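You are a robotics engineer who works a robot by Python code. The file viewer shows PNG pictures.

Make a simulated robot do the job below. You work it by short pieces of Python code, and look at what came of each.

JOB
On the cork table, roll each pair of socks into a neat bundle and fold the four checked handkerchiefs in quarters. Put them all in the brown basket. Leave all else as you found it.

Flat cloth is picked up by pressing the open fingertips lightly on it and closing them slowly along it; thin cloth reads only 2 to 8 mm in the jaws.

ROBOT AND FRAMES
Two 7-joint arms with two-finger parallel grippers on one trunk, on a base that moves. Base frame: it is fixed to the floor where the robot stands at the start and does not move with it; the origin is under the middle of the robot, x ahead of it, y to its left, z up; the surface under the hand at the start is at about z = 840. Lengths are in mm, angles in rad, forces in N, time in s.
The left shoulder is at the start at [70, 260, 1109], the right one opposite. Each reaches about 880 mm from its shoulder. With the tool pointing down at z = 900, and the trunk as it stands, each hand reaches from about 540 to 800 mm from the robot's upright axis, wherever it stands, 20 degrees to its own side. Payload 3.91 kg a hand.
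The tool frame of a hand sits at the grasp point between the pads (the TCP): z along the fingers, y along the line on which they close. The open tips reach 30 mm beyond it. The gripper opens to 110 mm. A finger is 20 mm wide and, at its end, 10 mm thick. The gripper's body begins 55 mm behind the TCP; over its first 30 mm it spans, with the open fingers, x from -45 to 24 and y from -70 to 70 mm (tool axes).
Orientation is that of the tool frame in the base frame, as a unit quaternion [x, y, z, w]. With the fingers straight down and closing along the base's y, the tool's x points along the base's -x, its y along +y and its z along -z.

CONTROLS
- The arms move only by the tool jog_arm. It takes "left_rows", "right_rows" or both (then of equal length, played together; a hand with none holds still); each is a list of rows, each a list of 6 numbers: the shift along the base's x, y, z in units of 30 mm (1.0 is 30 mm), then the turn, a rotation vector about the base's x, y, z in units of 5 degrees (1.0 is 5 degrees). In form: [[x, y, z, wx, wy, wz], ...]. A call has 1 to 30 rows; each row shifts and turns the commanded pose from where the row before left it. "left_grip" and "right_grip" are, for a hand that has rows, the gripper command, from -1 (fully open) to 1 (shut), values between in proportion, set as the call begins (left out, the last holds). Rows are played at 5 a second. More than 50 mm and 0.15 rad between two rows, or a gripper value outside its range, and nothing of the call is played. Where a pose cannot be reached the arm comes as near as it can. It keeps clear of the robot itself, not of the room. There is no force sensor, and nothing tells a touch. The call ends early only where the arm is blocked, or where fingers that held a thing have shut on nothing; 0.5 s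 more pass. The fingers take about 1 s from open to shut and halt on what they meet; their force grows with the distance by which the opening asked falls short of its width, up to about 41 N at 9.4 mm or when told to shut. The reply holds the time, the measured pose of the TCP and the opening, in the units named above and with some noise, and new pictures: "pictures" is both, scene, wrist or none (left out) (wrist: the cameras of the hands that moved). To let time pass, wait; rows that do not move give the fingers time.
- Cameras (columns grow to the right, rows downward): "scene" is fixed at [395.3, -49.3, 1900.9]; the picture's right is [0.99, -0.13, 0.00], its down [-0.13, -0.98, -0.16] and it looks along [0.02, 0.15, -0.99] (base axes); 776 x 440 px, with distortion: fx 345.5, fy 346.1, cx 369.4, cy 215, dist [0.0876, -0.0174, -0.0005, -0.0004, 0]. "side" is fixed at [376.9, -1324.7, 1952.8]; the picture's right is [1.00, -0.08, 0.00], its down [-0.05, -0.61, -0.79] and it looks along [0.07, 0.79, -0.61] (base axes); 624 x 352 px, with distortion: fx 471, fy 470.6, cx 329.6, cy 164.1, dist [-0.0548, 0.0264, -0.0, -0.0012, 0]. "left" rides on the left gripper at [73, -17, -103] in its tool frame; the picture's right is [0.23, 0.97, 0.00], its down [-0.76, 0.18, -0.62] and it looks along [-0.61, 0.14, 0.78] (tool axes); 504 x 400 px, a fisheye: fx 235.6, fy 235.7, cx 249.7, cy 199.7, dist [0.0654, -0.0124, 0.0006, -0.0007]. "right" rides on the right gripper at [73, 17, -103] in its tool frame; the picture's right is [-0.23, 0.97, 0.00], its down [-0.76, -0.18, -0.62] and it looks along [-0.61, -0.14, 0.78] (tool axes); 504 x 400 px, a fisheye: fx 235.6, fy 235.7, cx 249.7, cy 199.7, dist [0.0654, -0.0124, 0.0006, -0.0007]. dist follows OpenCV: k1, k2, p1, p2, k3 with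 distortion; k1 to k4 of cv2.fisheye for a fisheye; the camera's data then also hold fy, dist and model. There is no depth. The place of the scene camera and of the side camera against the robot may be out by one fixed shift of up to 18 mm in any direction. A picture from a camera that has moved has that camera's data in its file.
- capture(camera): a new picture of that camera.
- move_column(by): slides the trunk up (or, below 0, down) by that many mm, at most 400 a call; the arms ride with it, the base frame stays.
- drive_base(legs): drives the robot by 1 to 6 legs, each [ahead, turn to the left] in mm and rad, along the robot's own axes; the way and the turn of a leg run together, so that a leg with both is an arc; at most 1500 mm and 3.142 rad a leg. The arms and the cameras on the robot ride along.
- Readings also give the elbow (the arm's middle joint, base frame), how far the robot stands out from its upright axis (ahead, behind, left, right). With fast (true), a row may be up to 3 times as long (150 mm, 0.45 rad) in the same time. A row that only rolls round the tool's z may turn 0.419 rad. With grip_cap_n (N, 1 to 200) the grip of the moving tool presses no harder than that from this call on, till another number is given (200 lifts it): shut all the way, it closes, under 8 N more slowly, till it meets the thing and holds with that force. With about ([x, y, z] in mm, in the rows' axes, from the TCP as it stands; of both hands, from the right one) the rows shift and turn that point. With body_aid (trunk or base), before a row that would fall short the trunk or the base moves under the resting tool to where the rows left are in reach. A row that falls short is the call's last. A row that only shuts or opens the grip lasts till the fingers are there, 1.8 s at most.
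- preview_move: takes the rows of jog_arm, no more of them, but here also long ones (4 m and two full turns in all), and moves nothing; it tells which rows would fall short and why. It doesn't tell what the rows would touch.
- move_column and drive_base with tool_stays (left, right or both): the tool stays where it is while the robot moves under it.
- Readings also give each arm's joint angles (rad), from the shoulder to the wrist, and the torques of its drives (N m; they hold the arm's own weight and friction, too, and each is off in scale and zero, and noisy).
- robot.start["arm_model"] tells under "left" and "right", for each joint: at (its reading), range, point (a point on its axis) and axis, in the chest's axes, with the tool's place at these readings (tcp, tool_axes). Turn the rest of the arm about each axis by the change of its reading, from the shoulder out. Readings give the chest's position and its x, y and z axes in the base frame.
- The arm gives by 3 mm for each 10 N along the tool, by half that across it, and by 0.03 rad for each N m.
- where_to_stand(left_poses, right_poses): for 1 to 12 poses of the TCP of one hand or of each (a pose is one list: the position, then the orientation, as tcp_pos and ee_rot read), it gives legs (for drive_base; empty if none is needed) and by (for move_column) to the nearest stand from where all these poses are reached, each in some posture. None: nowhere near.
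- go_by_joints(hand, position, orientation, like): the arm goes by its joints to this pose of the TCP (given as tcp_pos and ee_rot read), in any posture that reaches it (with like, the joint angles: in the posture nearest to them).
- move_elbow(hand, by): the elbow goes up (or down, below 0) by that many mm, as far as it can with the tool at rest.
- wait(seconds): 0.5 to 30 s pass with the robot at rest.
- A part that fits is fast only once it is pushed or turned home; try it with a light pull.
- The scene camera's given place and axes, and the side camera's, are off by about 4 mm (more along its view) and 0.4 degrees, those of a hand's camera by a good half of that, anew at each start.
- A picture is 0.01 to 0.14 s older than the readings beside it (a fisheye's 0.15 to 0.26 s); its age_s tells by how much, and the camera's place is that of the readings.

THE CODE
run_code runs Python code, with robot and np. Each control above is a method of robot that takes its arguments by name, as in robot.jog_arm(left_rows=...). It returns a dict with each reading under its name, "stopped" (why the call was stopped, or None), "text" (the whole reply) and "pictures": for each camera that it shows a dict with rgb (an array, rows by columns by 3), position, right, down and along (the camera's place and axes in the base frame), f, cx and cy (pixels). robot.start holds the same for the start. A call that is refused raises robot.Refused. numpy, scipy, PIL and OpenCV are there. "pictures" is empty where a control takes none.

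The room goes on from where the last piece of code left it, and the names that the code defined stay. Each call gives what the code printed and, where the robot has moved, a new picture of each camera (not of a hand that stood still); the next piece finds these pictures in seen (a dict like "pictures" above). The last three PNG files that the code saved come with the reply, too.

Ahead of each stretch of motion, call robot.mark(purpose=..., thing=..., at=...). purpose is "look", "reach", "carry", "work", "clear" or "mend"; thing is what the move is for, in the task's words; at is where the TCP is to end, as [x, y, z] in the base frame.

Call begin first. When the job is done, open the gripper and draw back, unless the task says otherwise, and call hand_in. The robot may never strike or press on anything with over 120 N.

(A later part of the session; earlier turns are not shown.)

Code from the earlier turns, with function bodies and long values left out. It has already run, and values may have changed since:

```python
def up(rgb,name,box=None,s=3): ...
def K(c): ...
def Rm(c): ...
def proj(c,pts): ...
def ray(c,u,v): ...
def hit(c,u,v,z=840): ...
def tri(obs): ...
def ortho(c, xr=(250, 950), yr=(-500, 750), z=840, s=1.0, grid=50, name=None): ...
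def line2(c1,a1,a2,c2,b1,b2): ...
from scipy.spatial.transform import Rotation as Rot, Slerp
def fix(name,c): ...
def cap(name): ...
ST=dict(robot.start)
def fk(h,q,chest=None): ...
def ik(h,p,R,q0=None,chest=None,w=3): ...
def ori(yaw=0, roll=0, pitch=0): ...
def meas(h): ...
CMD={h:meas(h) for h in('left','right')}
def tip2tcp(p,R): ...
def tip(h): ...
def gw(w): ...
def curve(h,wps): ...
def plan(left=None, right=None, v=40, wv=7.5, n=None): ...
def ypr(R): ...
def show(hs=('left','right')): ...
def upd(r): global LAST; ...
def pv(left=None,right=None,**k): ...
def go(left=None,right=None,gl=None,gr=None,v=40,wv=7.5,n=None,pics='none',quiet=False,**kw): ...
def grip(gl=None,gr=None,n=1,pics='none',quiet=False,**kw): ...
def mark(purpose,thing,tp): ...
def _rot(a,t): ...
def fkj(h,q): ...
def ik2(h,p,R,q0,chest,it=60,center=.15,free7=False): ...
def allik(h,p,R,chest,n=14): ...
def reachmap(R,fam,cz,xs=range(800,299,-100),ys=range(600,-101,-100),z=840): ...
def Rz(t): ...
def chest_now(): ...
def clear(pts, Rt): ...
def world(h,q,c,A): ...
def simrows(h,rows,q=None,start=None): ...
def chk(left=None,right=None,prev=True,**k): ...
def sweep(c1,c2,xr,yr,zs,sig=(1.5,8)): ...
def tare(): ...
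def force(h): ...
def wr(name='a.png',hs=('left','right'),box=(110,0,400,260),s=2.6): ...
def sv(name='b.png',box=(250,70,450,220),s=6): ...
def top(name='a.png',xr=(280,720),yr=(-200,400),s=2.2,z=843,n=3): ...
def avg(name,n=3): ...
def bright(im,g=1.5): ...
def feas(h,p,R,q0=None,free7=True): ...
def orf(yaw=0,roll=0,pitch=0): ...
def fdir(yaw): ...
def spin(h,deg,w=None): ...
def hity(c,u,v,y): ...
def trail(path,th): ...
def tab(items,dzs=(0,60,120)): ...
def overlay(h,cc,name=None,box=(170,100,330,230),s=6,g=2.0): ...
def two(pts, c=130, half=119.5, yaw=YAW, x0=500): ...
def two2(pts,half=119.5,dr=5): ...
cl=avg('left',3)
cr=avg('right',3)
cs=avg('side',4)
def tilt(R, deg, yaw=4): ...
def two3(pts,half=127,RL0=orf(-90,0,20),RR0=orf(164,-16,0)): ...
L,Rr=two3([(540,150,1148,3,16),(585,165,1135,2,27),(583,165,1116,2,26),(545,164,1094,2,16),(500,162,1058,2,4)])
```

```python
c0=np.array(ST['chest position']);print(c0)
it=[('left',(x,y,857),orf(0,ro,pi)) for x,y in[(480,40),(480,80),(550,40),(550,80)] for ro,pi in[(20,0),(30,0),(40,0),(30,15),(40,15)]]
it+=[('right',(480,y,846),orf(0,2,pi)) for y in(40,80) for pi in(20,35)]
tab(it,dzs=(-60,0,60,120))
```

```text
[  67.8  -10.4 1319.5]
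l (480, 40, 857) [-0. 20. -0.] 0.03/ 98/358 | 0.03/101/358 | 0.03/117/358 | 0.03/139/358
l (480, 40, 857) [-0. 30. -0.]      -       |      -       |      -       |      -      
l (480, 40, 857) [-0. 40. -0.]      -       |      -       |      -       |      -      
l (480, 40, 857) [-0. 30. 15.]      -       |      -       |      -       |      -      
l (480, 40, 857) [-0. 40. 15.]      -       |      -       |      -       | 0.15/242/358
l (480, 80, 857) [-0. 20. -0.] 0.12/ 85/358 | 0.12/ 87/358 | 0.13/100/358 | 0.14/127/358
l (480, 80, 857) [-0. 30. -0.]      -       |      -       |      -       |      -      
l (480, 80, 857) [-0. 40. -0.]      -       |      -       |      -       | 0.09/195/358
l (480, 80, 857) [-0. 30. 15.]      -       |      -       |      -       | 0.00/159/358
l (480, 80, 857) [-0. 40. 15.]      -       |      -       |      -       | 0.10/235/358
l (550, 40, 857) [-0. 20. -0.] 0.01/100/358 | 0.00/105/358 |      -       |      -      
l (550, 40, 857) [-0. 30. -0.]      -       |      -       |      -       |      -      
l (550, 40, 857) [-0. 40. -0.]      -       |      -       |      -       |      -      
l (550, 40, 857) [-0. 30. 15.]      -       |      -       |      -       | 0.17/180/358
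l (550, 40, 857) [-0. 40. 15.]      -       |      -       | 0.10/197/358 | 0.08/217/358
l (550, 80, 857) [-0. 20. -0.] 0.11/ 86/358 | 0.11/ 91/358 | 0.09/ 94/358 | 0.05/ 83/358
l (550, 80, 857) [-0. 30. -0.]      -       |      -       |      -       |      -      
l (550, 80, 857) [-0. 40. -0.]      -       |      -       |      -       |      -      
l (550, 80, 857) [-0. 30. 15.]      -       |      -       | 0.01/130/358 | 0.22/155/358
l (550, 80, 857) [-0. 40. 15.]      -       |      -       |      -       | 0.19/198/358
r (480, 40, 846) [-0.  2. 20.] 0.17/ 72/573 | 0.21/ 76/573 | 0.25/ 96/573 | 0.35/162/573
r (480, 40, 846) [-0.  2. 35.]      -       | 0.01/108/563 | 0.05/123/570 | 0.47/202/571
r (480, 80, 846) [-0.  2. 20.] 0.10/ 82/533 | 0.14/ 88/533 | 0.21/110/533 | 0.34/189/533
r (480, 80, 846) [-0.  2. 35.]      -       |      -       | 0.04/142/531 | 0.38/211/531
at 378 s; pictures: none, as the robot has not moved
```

```python
L,Rr=two3([(530,130,1148,6,16),(570,135,1135,7,28),(568,135,1114,7,27),(530,131,1092,6,16),(487,127,1056,5,4)])
if chk(left=L,right=Rr,v=20):
    mark('work','yellow handkerchief',L[-1][0])
    go(left=L,right=Rr,v=20)
    sv('a.png',(290,80,400,200),7); top('b.png',xr=(340,720),yr=(-120,400),s=2.2)
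```

```text
sim left 13 rows err 0 margin 0.22 shelf 37 wall 61 q [ 1.91  0.87 -2.01  2.25 -0.94  0.08 -1.81] elb [ 336.  551. 1396.]
 sim right 13 rows err 0 margin 0.30 shelf 79 wall 645 q [ 1.97  0.21 -2.03  2.19 -0.85 -0.12 -2.51] elb [ 520. -278. 1452.]
left tip [ 475.5  252.9 1054.7] cmd [ 475.9  253.5 1056. ] ypr [ 95.1  -4.1 -20. ] w 1.7 q [ 1.92  0.86 -2.03  2.25 -0.92  0.07 -1.8 ] elb [337.0, 550.0, 1399.0] tq [18.32, -2.22, 6.75, -0.37, 0.17, -0.23, -0.02]
right tip [ 496.     1.2 1056.5] cmd [4.981e+02 5.000e-01 1.056e+03] ypr [-9.6 17.   4. ] w 1.5 q [ 1.98  0.21 -2.04  2.2  -0.84 -0.12 -2.5 ] elb [519.0, -276.0, 1455.0] tq [14.88, 2.66, 1.55, -1.99, -0.34, 0.1, -0.06]
at 382 s; pictures: scene, right, left, side, a.png, b.png
```

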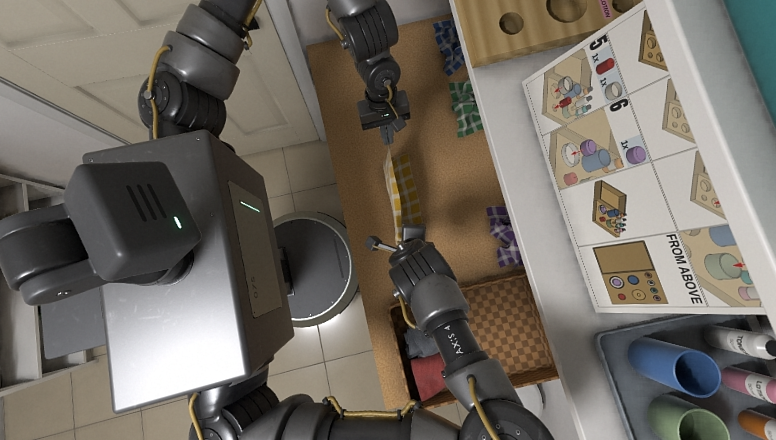

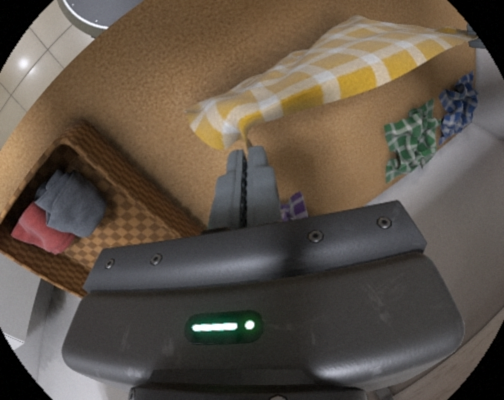

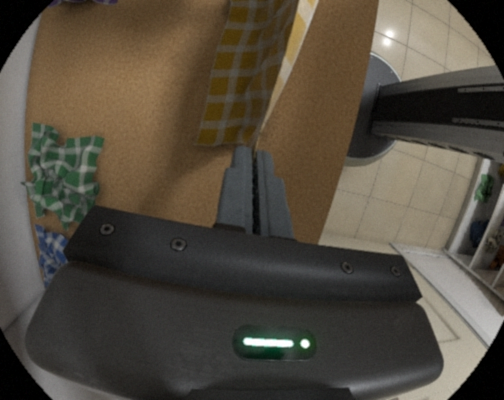

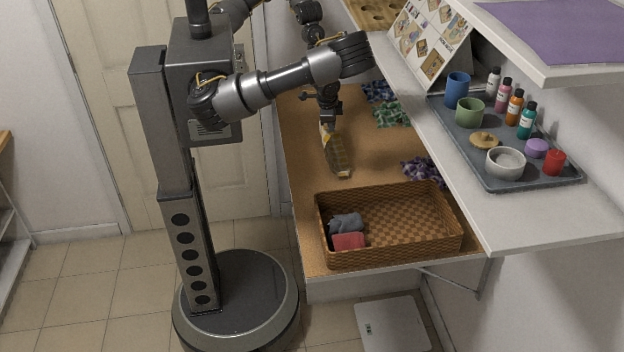

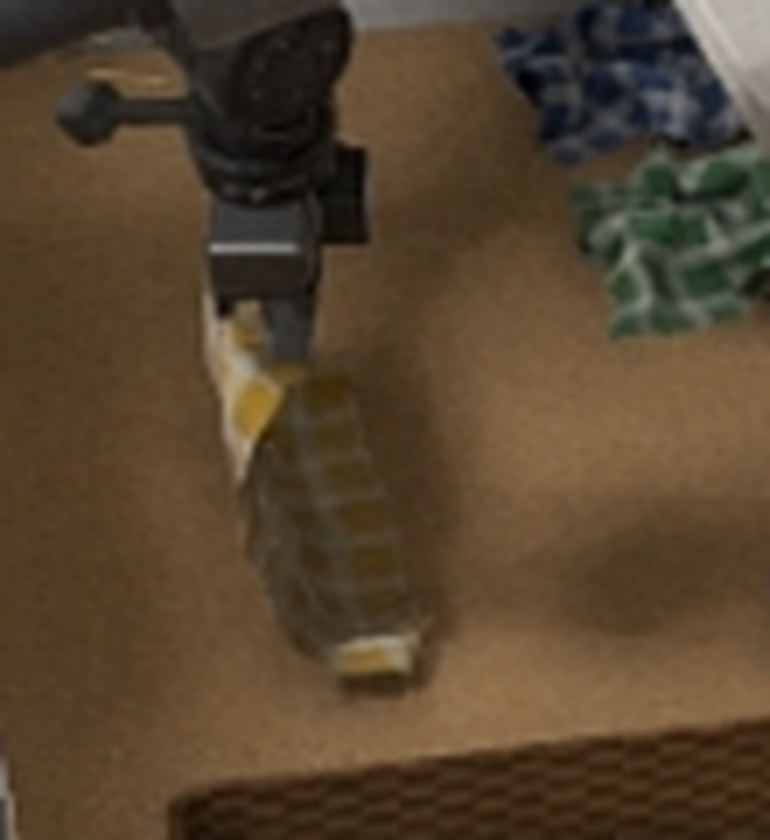

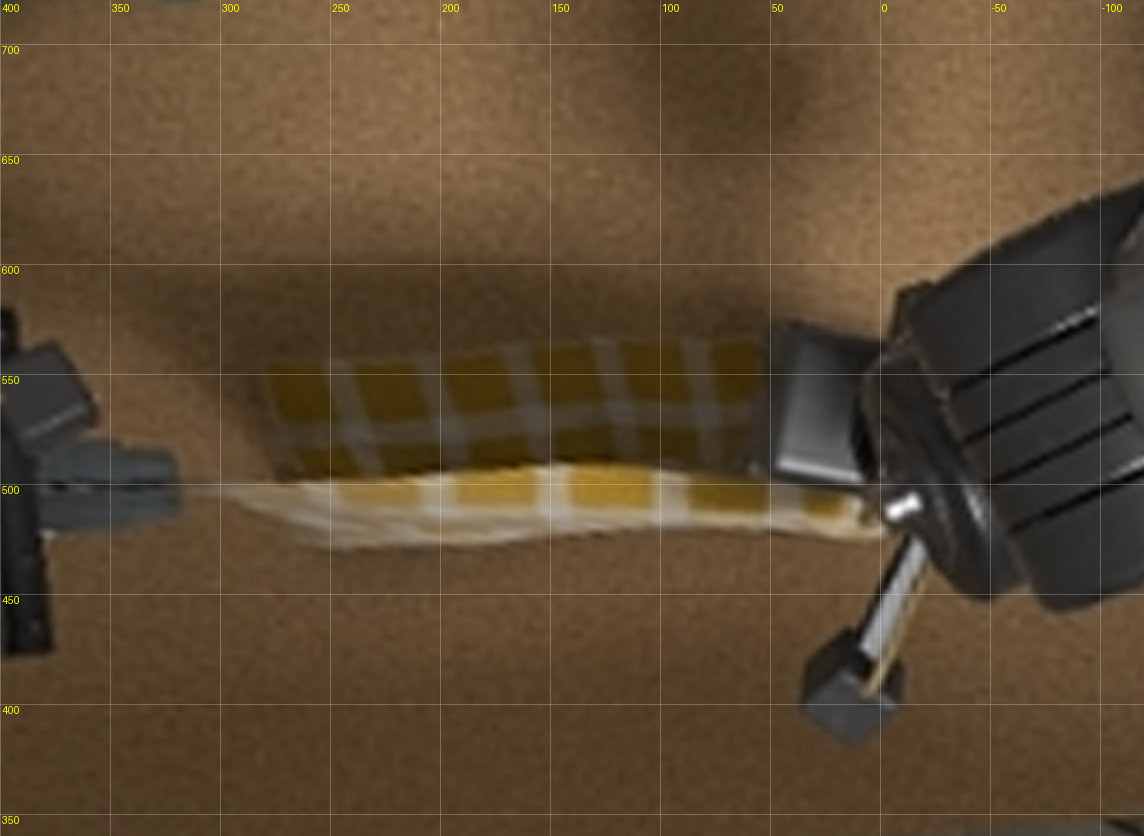

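```python
L,Rr=two3([(445,131,1008,5,-5),(412,133,962,5,-12)])
if chk(left=L,right=Rr,v=22):
    go(left=L,right=Rr,v=22)
    sv('a.png',(290,110,380,200),9); top('b.png',xr=(340,720),yr=(-120,400),s=2.2)
```

```text
sim left 7 rows err 0 margin 0.26 shelf 118 wall 64 q [ 1.68  0.87 -2.1   2.19 -0.89  0.11 -1.87] elb [ 346.  553. 1334.]
 sim right 7 rows err 0 margin 0.32 shelf 55 wall 632 q [ 1.71  0.17 -2.08  2.13 -0.79 -0.09 -2.53] elb [ 542. -260. 1358.]
left tip [400.5 259.3 960.7] cmd [400.9 259.5 962. ] ypr [ 95.   11.7 -20.2] w 1.7 q [ 1.7   0.86 -2.14  2.2  -0.86  0.11 -1.86] elb [347.0, 552.0, 1339.0] tq [17.23, 0.24, 6.27, 1.16, 0.12, -0.11, -0.04]
right tip [421.2   6.9 962.6] cmd [423.1   6.5 962. ] ypr [-13.7  12.6 -11.9] w 1.5 q [ 1.73  0.16 -2.11  2.14 -0.75 -0.09 -2.53] elb [542.0, -257.0, 1364.0] tq [15.42, 1.61, 2.52, 0.48, -0.21, 0.45, 0.0]
at 384 s; pictures: scene, right, left, side, a.png, b.png
```

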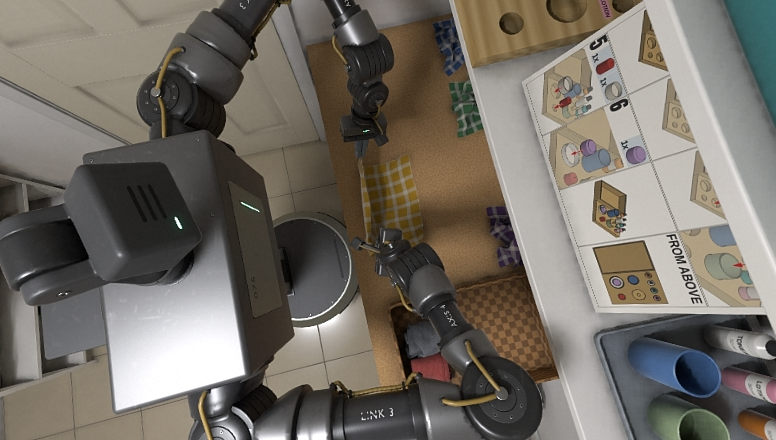

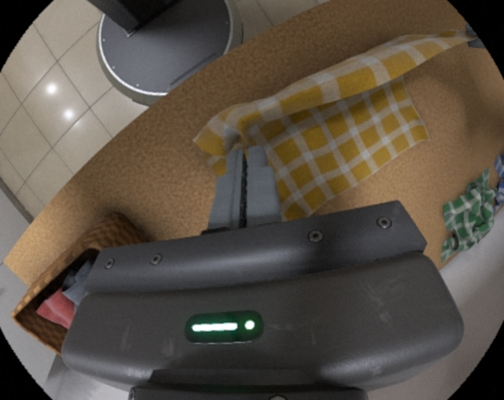

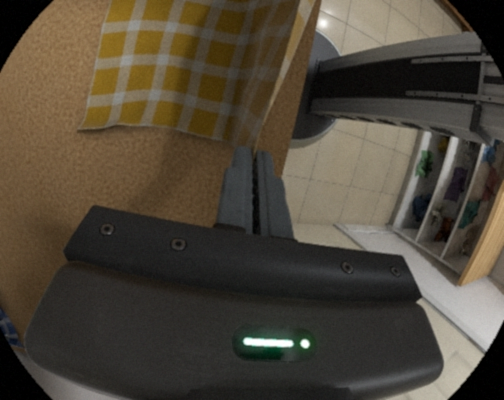

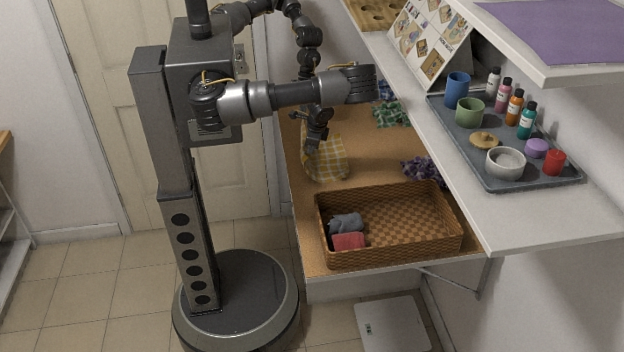

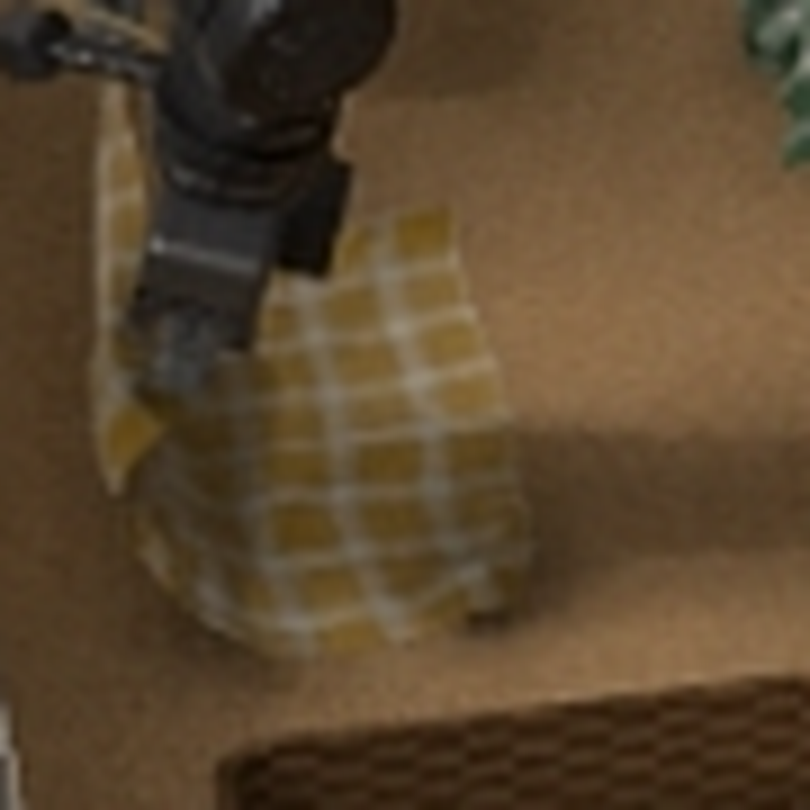

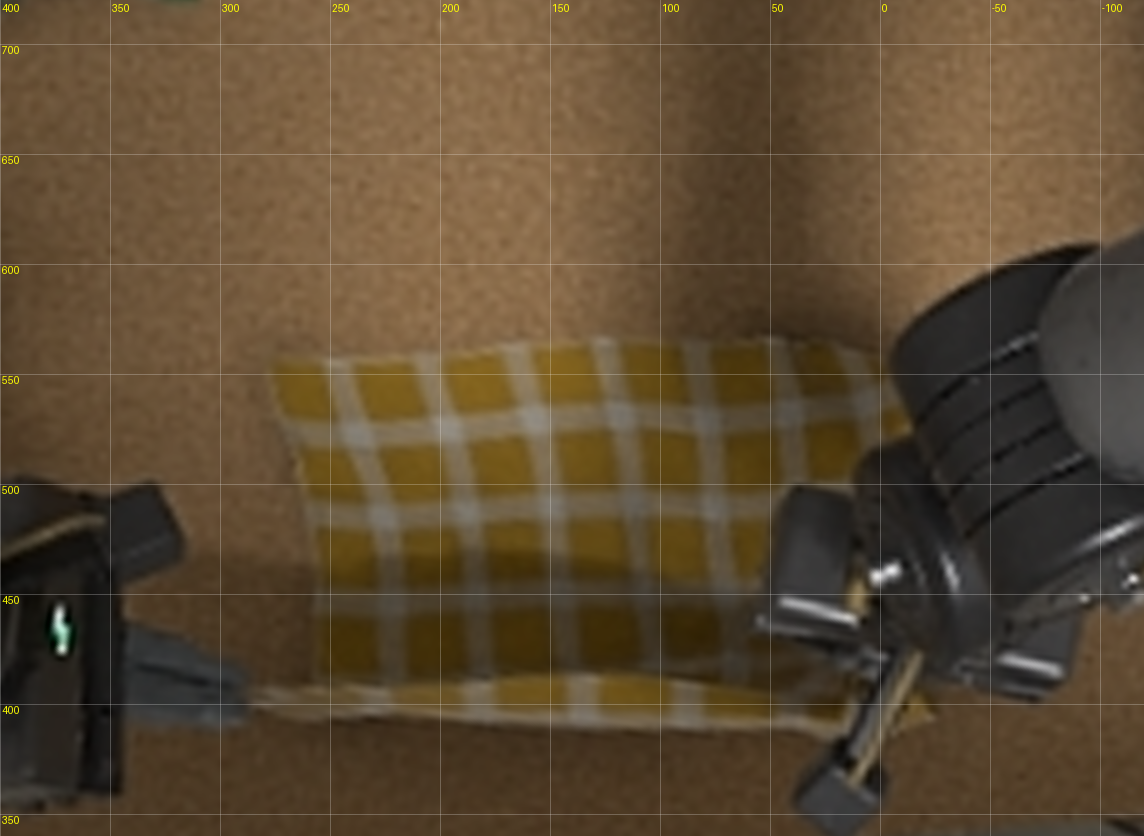

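```python
L,Rr=two3([(430,134,935,5,-12),(490,136,900,5.5,-14),(543,138,868,6,-16)],RL0=orf(-90,0,20),RR0=orf(158,-22,0))
if chk(left=L,right=Rr,v=22):
    go(left=L,right=Rr,v=22)
    sv('a.png',(290,110,380,200),9); top('b.png',xr=(340,720),yr=(-120,400),s=2.2);wr('c.png',box=(0,0,504,300),s=1.6)
```

```text
sim left 9 rows err 0 margin 0.36 shelf 61 wall 70 q [ 1.48  0.57 -2.12  1.47 -0.85  0.41 -2.15] elb [ 419.  471. 1275.]
 sim right 9 rows err 0 margin 0.09 shelf 54 wall 637 q [ 1.52  0.2  -2.18  1.54 -0.63  0.16 -2.91] elb [ 542. -270. 1282.]
left tip [529.2 265.1 867. ] cmd [529.7 264.3 868. ] ypr [ 96.2  15.8 -20.2] w 1.7 q [ 1.51  0.56 -2.17  1.48 -0.79  0.42 -2.13] elb [421.0, 470.0, 1281.0] tq [22.62, 1.25, 6.33, -0.06, 0.08, 0.14, -0.01]
right tip [554.4  12.2 868.4] cmd [556.3  11.7 868. ] ypr [-21.   15.4 -15.6] w 1.5 q [ 1.52  0.19 -2.2   1.55 -0.61  0.17 -2.9 ] elb [542.0, -270.0, 1285.0] tq [18.01, 1.35, 2.68, -0.37, -0.06, 0.24, -0.01]
at 387 s; pictures: scene, right, left, side, a.png, b.png, c.png
```

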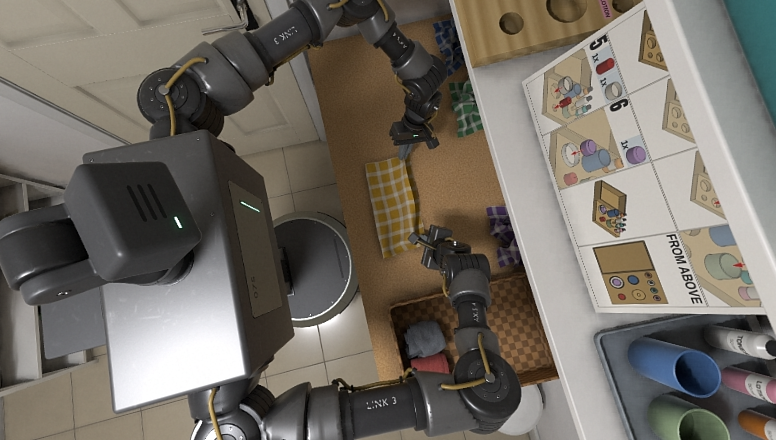

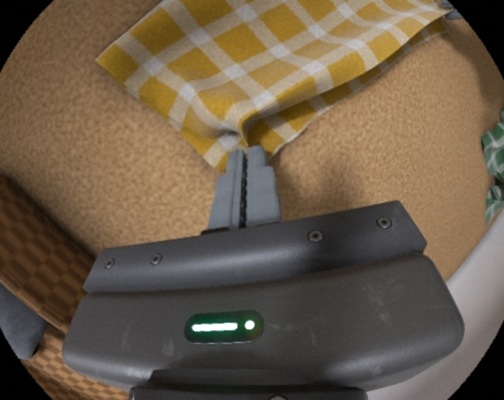

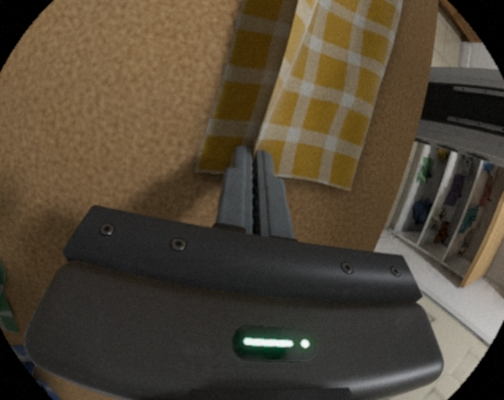

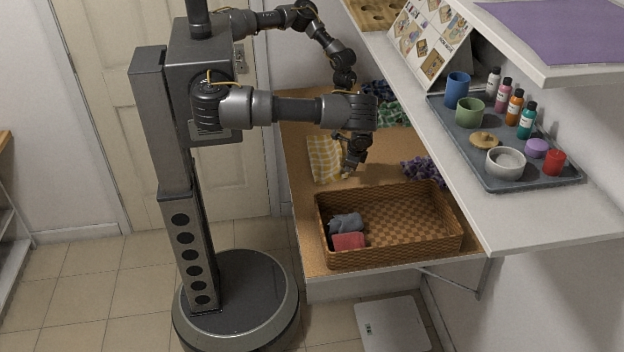

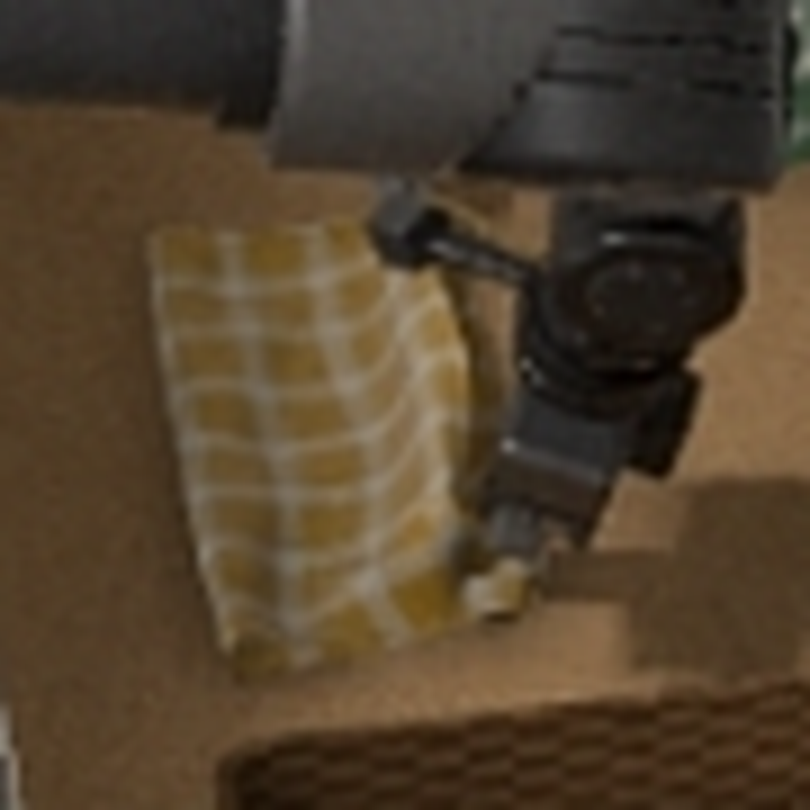

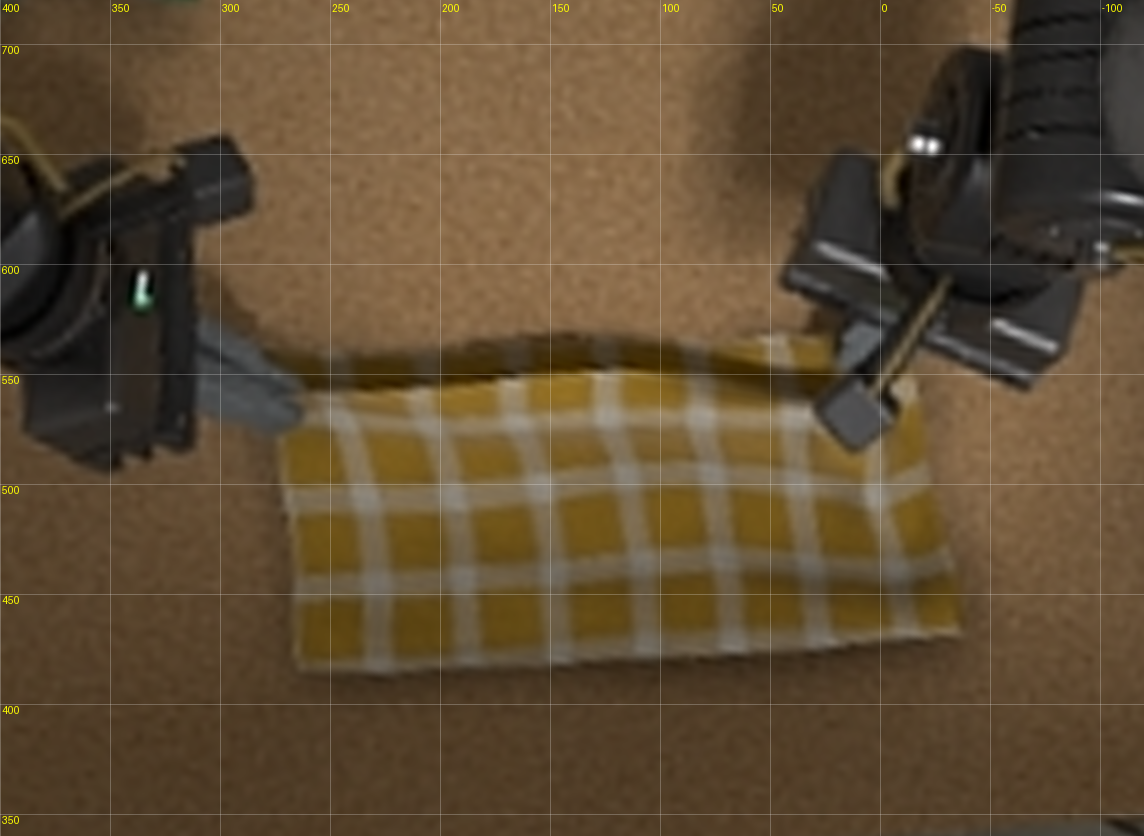

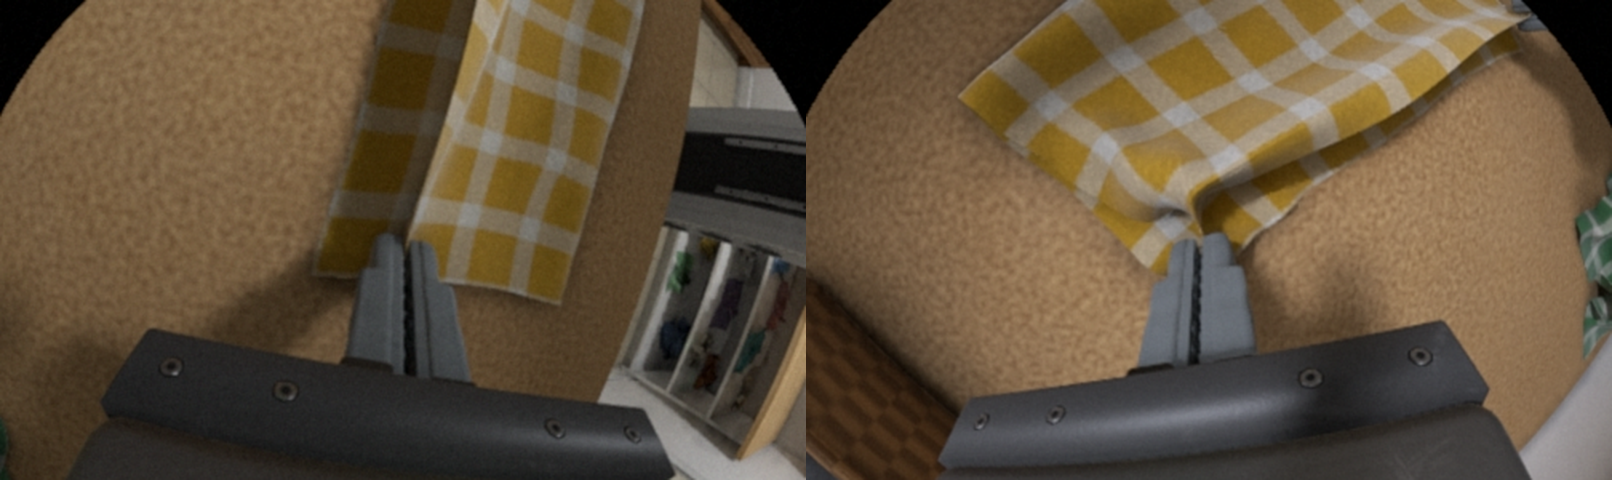

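```python
RL=CMD['left'][1];RR=CMD['right'][1]
go(left=[((536,265,850),RL)],right=[((562,11,851),RR)],v=15,quiet=True)
mark('clear','yellow handkerchief',(570,270,890))
grip(gl=16,gr=18,quiet=True)
L=[((558,268,858),RL),((568,268,895),RL),((545,170,925),orf(-40,-6,10)),((497,-8,900),orf(9,0,0))]
Rr=[((578,-4,860),RR),((588,-15,900),RR),((580,-110,975),orf(130,-12,12)),((560,-165,1000),orf(95,-8,25))]
if chk(left=L,right=Rr,v=30,wv=9):
    mark('reach','yellow handkerchief',(497,-8,900))
    go(left=L,right=Rr,v=30,wv=9)
    top('a.png',xr=(380,640),yr=(-80,340),s=2.6)
    cl=avg('left',3);ortho(cl,(390,610),(-80,140),842,4,grid=20,name='b.png');sv('c.png',(290,110,380,200),9)
```

```text
sim left 16 rows err 0 margin 0.22 shelf 19 wall 153 q [ 1.47 -0.14 -1.91  1.55 -1.24 -0.09  0.18] elb [ 484.  212. 1274.]
 sim right 16 rows err 0 margin 0.06 shelf 17 wall 663 q [ 1.74  0.85 -2.06  2.11 -0.75 -0.05 -1.97] elb [ 460. -498. 1352.]
left tip [496.1  -6.4 899.1] cmd [497.  -8. 900.] ypr [-1.707e+02 -1.000e-01 -0.000e+00] w 15.8 q [ 1.49 -0.14 -1.93  1.56 -1.22 -0.08  0.2 ] elb [485.0, 212.0, 1279.0] tq [21.28, 0.08, 7.81, 1.3, 0.12, -0.29, 0.02]
right tip [ 558.4 -165.5 1000.1] cmd [ 560. -165. 1000.] ypr [-84.9   8.  -25.1] w 17.6 q [ 1.77  0.85 -2.1   2.11 -0.72 -0.05 -1.97] elb [459.0, -497.0, 1358.0] tq [14.61, -0.02, 3.27, 0.12, 0.53, 0.14, -0.02]
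at 393 s; pictures: scene, right, left, side, a.png, b.png, c.png
```

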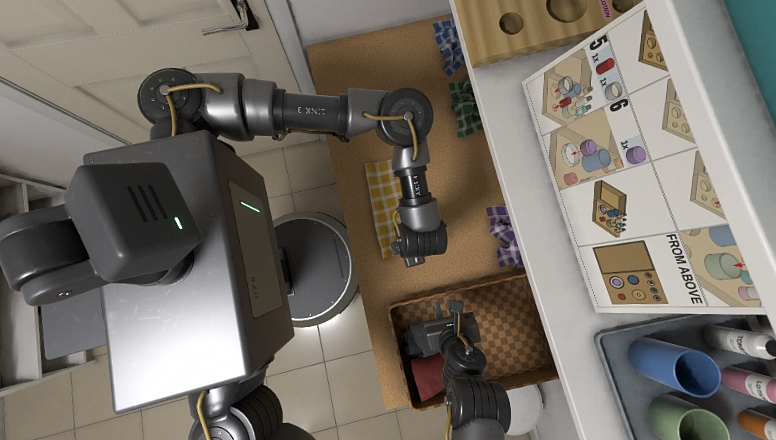

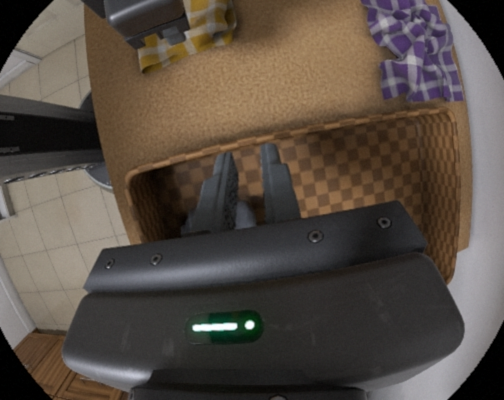

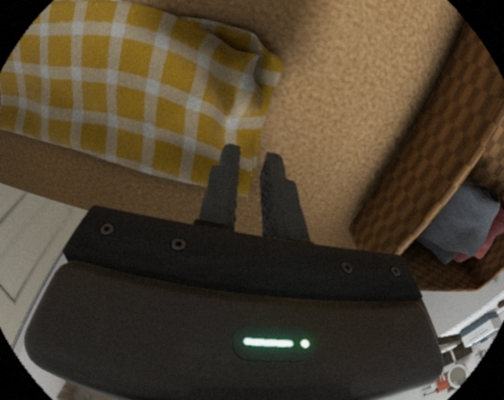

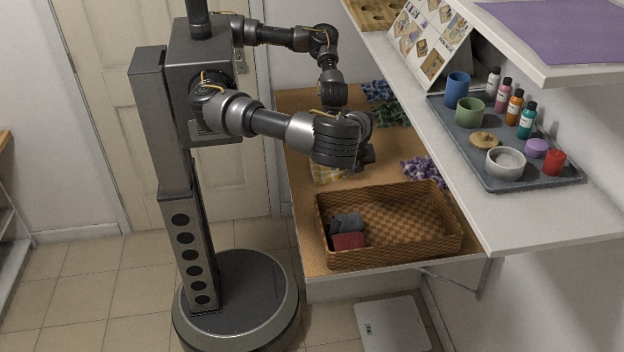

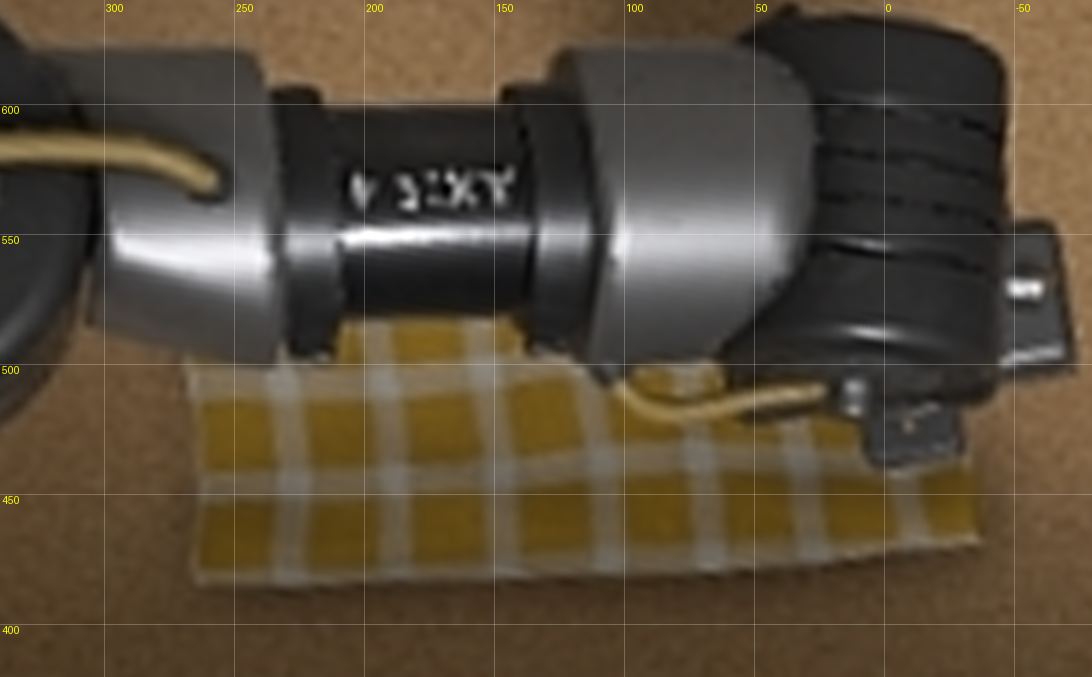

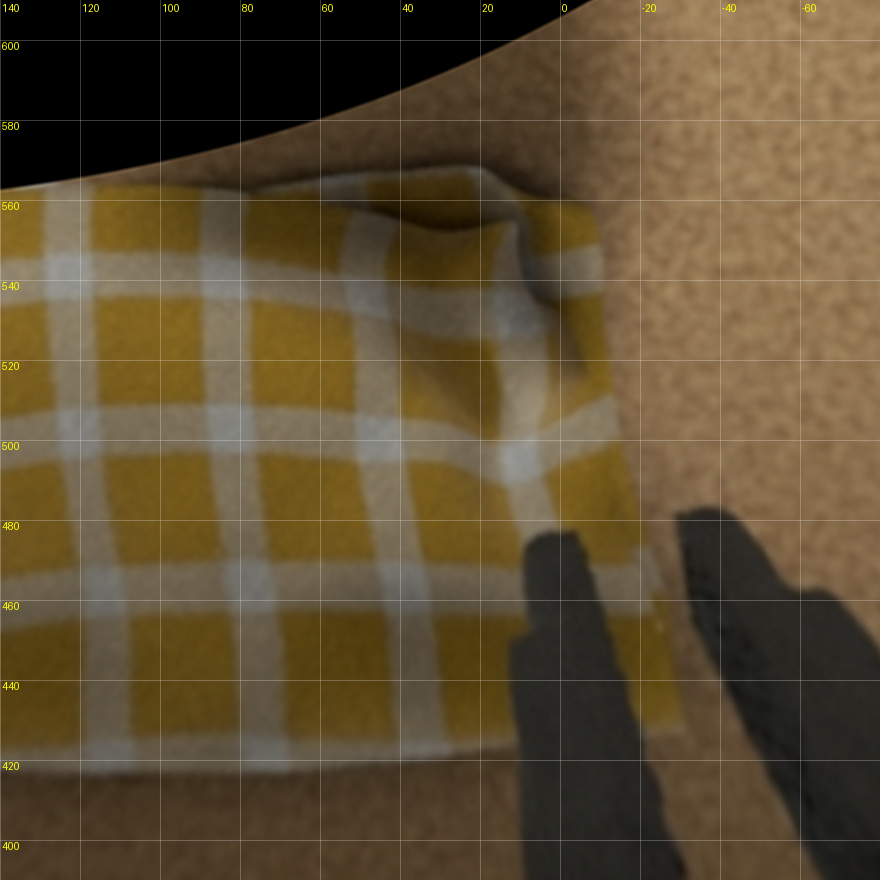

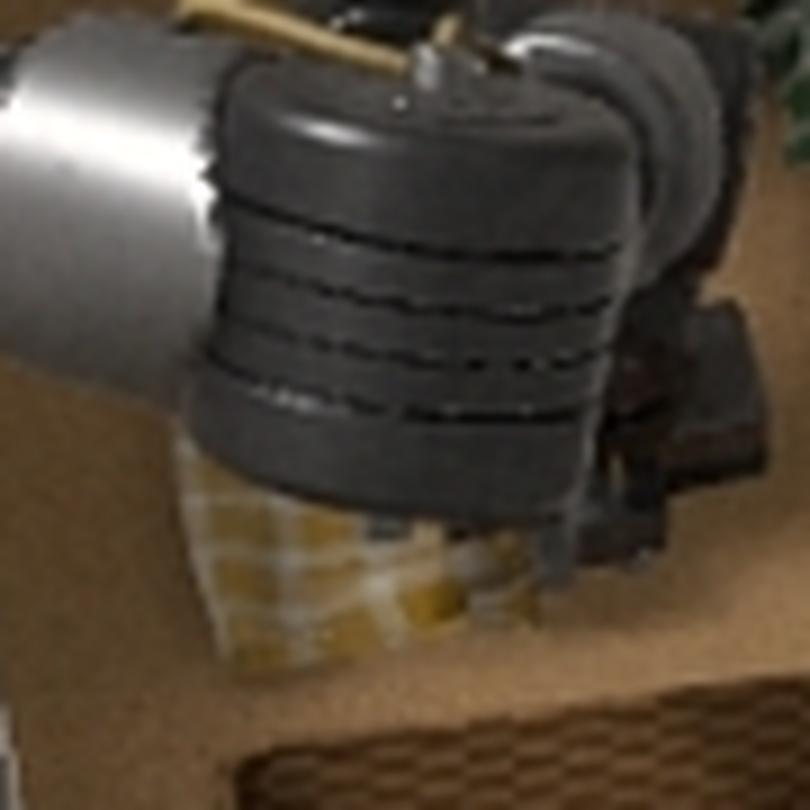

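```python
RV=orf(9,2,0)
go(left=[((494,-8,865),RV),((494,-8,838.5),RV)],gl=26,v=18)
mark('work','yellow handkerchief',(484,249,857))
try: go(left=[((492.5,2,838.7),RV)],gl=0,n=2,grip_cap_n=25)
except RuntimeError: pass
if ST['left_gripper_width']>4: grip(gl=0)
wr('a.png',hs=('left',),box=(130,20,380,230),s=3.5)
```

```text
left tip [493.6  -7.4 840.5] cmd [494.   -8.  838.5] ypr [-170.8   -2.    -0. ] w 26.0 q [ 1.38 -0.2  -2.02  1.41 -1.17 -0.12  0.11] elb [475.0, 193.0, 1237.0] tq [19.33, -1.52, 5.76, 0.85, 0.37, -0.21, 0.03]
left tip [492.1   2.5 841. ] cmd [492.5   2.  838.7] ypr [-170.9   -1.9   -0.2] w 4.8 q [ 1.38 -0.17 -2.02  1.45 -1.17 -0.13  0.12] elb [477.0, 203.0, 1238.0] tq [17.91, -1.17, 5.64, 1.32, 0.69, -0.38, 0.07]
left tip [492.    2.7 841. ] cmd [492.5   2.  838.7] ypr [-171.    -2.    -0.3] w 2.0 q [ 1.38 -0.17 -2.02  1.45 -1.18 -0.13  0.12] elb [477.0, 202.0, 1238.0] tq [18.34, -1.76, 5.65, 0.67, 0.62, -0.26, -0.01]
at 396 s; pictures: scene, left, side, a.png
```

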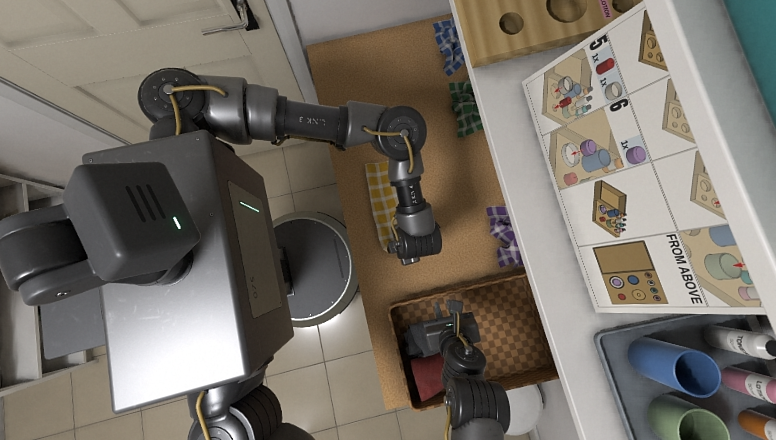

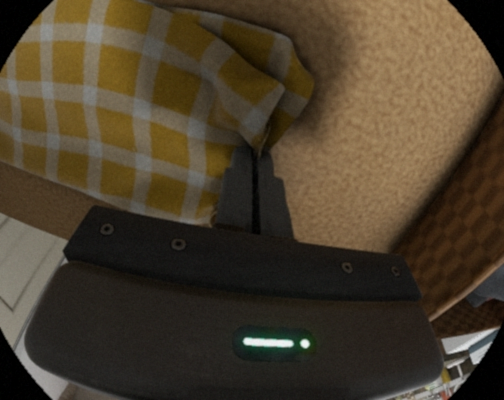

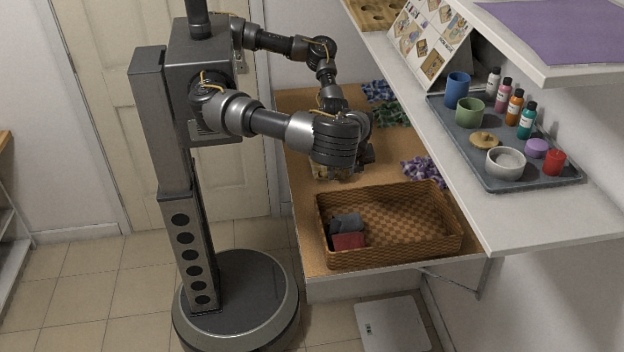

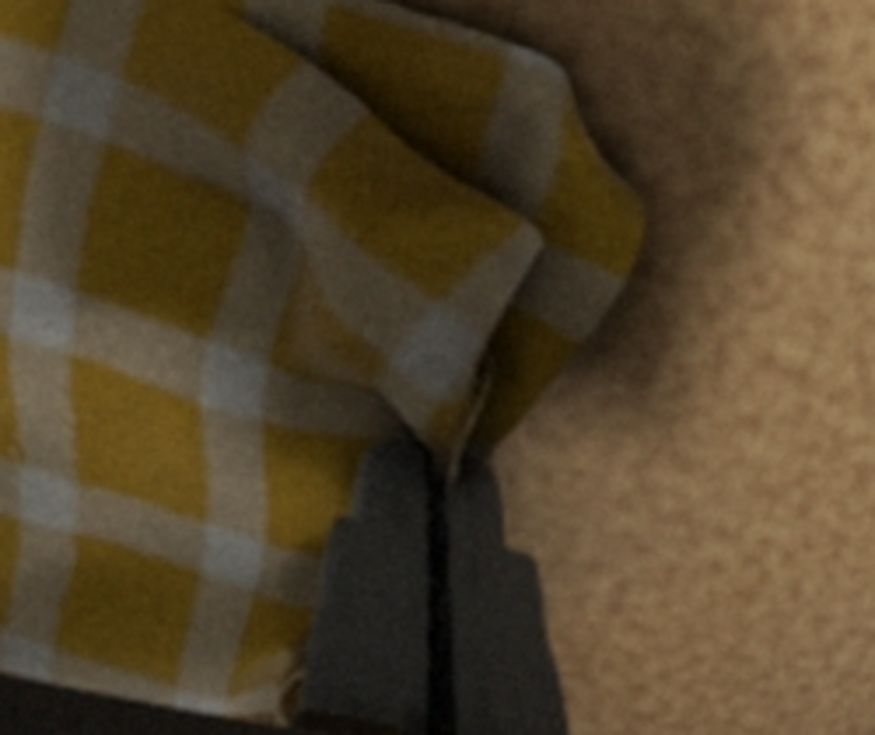

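```python
L=[((491,10,875),orf(9,6,0)),((488,42,920),orf(8,8,0)),((485,105,956),orf(7,0,0))]
if chk(left=L,v=22):
    go(left=L,v=22)
    wr('b.png',box=(40,0,464,260),s=1.9);top('c.png',xr=(380,640),yr=(-80,340),s=2.6)
```

```text
sim left 9 rows err 0 margin 0.17 shelf 67 wall 310 q [ 1.67  0.14 -1.97  1.94 -1.17 -0.05  0.22] elb [ 482.  320. 1345.]
left tip [485.1 105.8 955.9] cmd [485. 105. 956.] ypr [-172.8   -0.     0.2] w 1.8 q [ 1.68  0.14 -1.98  1.95 -1.16 -0.04  0.23] elb [483.0, 320.0, 1347.0] tq [22.26, 0.3, 7.21, 0.45, -0.1, -0.08, -0.04]
at 399 s; pictures: scene, left, side, b.png, c.png
```

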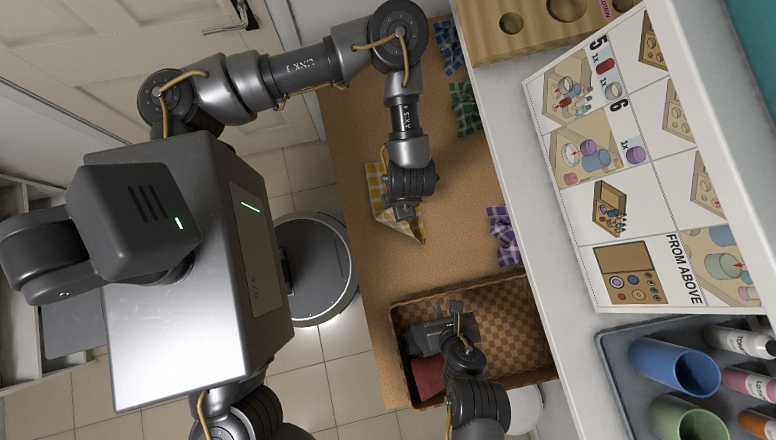

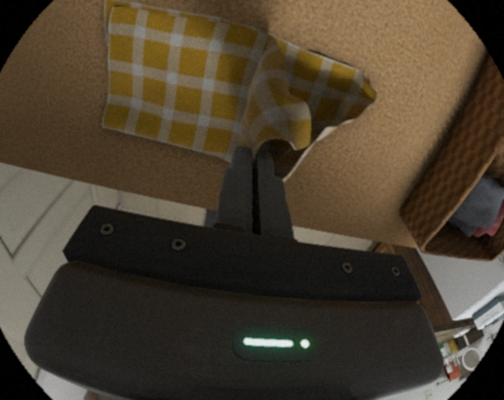

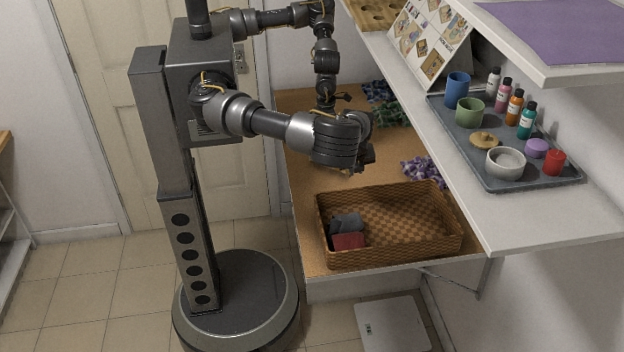

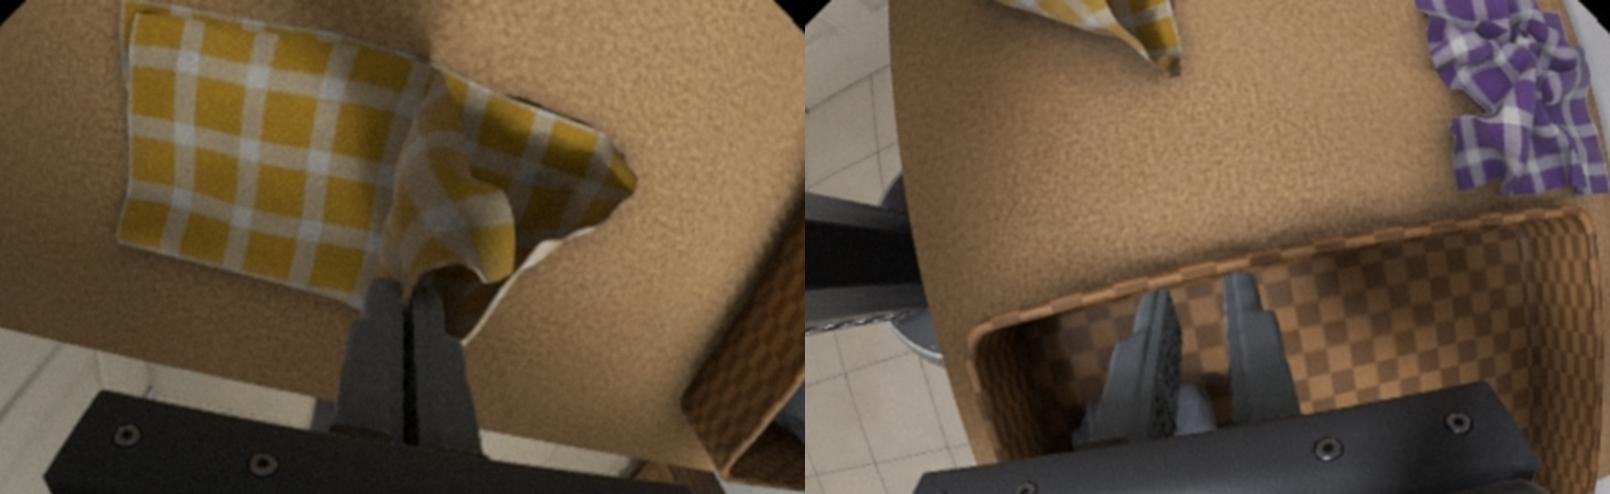

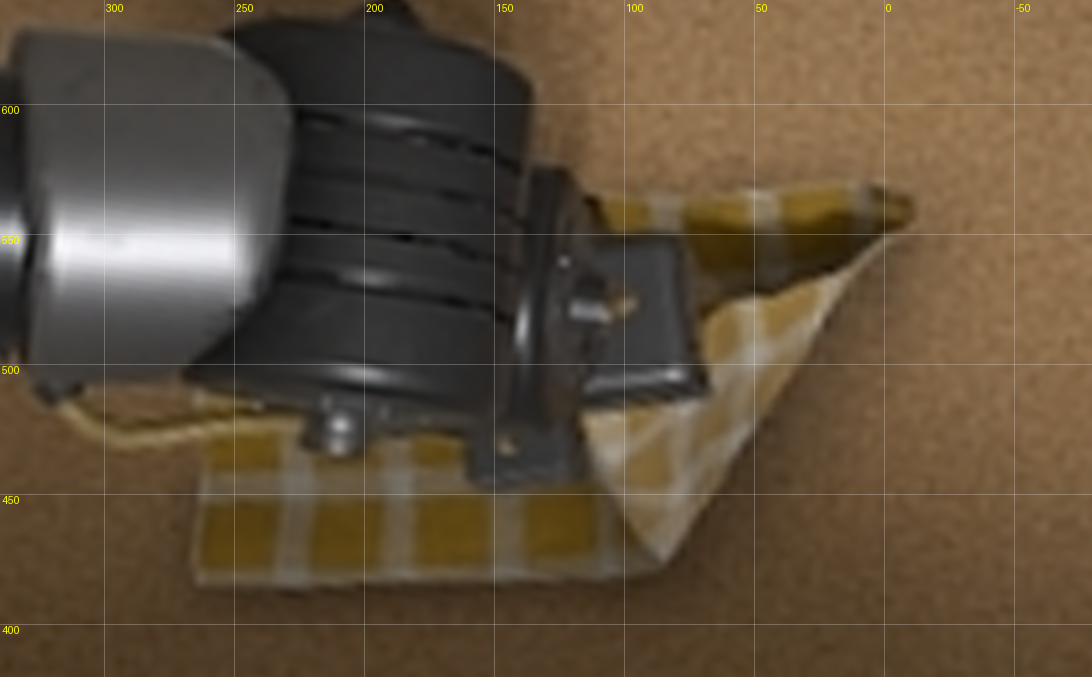

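```python
mark('mend','yellow handkerchief',(492,2,850))
L=[((488,42,918),orf(8,8,0)),((491,8,872),orf(9,8,0)),((492,0,850),orf(9,6,0))]
go(left=L,v=22)
grip(gl=38,quiet=True)
cl=avg('left',3);ortho(cl,(390,610),(-80,140),842,4,grid=20,name='b.png');wr('a.png',box=(40,0,464,260),s=1.9)
```

```text
left tip [4.920e+02 7.000e-01 8.499e+02] cmd [492.   0. 850.] ypr [-1.71e+02 -6.00e+00 -1.00e-01] w 1.8 q [ 1.45 -0.25 -2.1   1.42 -1.16 -0.03  0.18] elb [476.0, 173.0, 1261.0] tq [20.39, -0.37, 6.7, 0.54, -0.19, -0.06, -0.05]
at 402 s; pictures: scene, left, side, b.png, a.png
```

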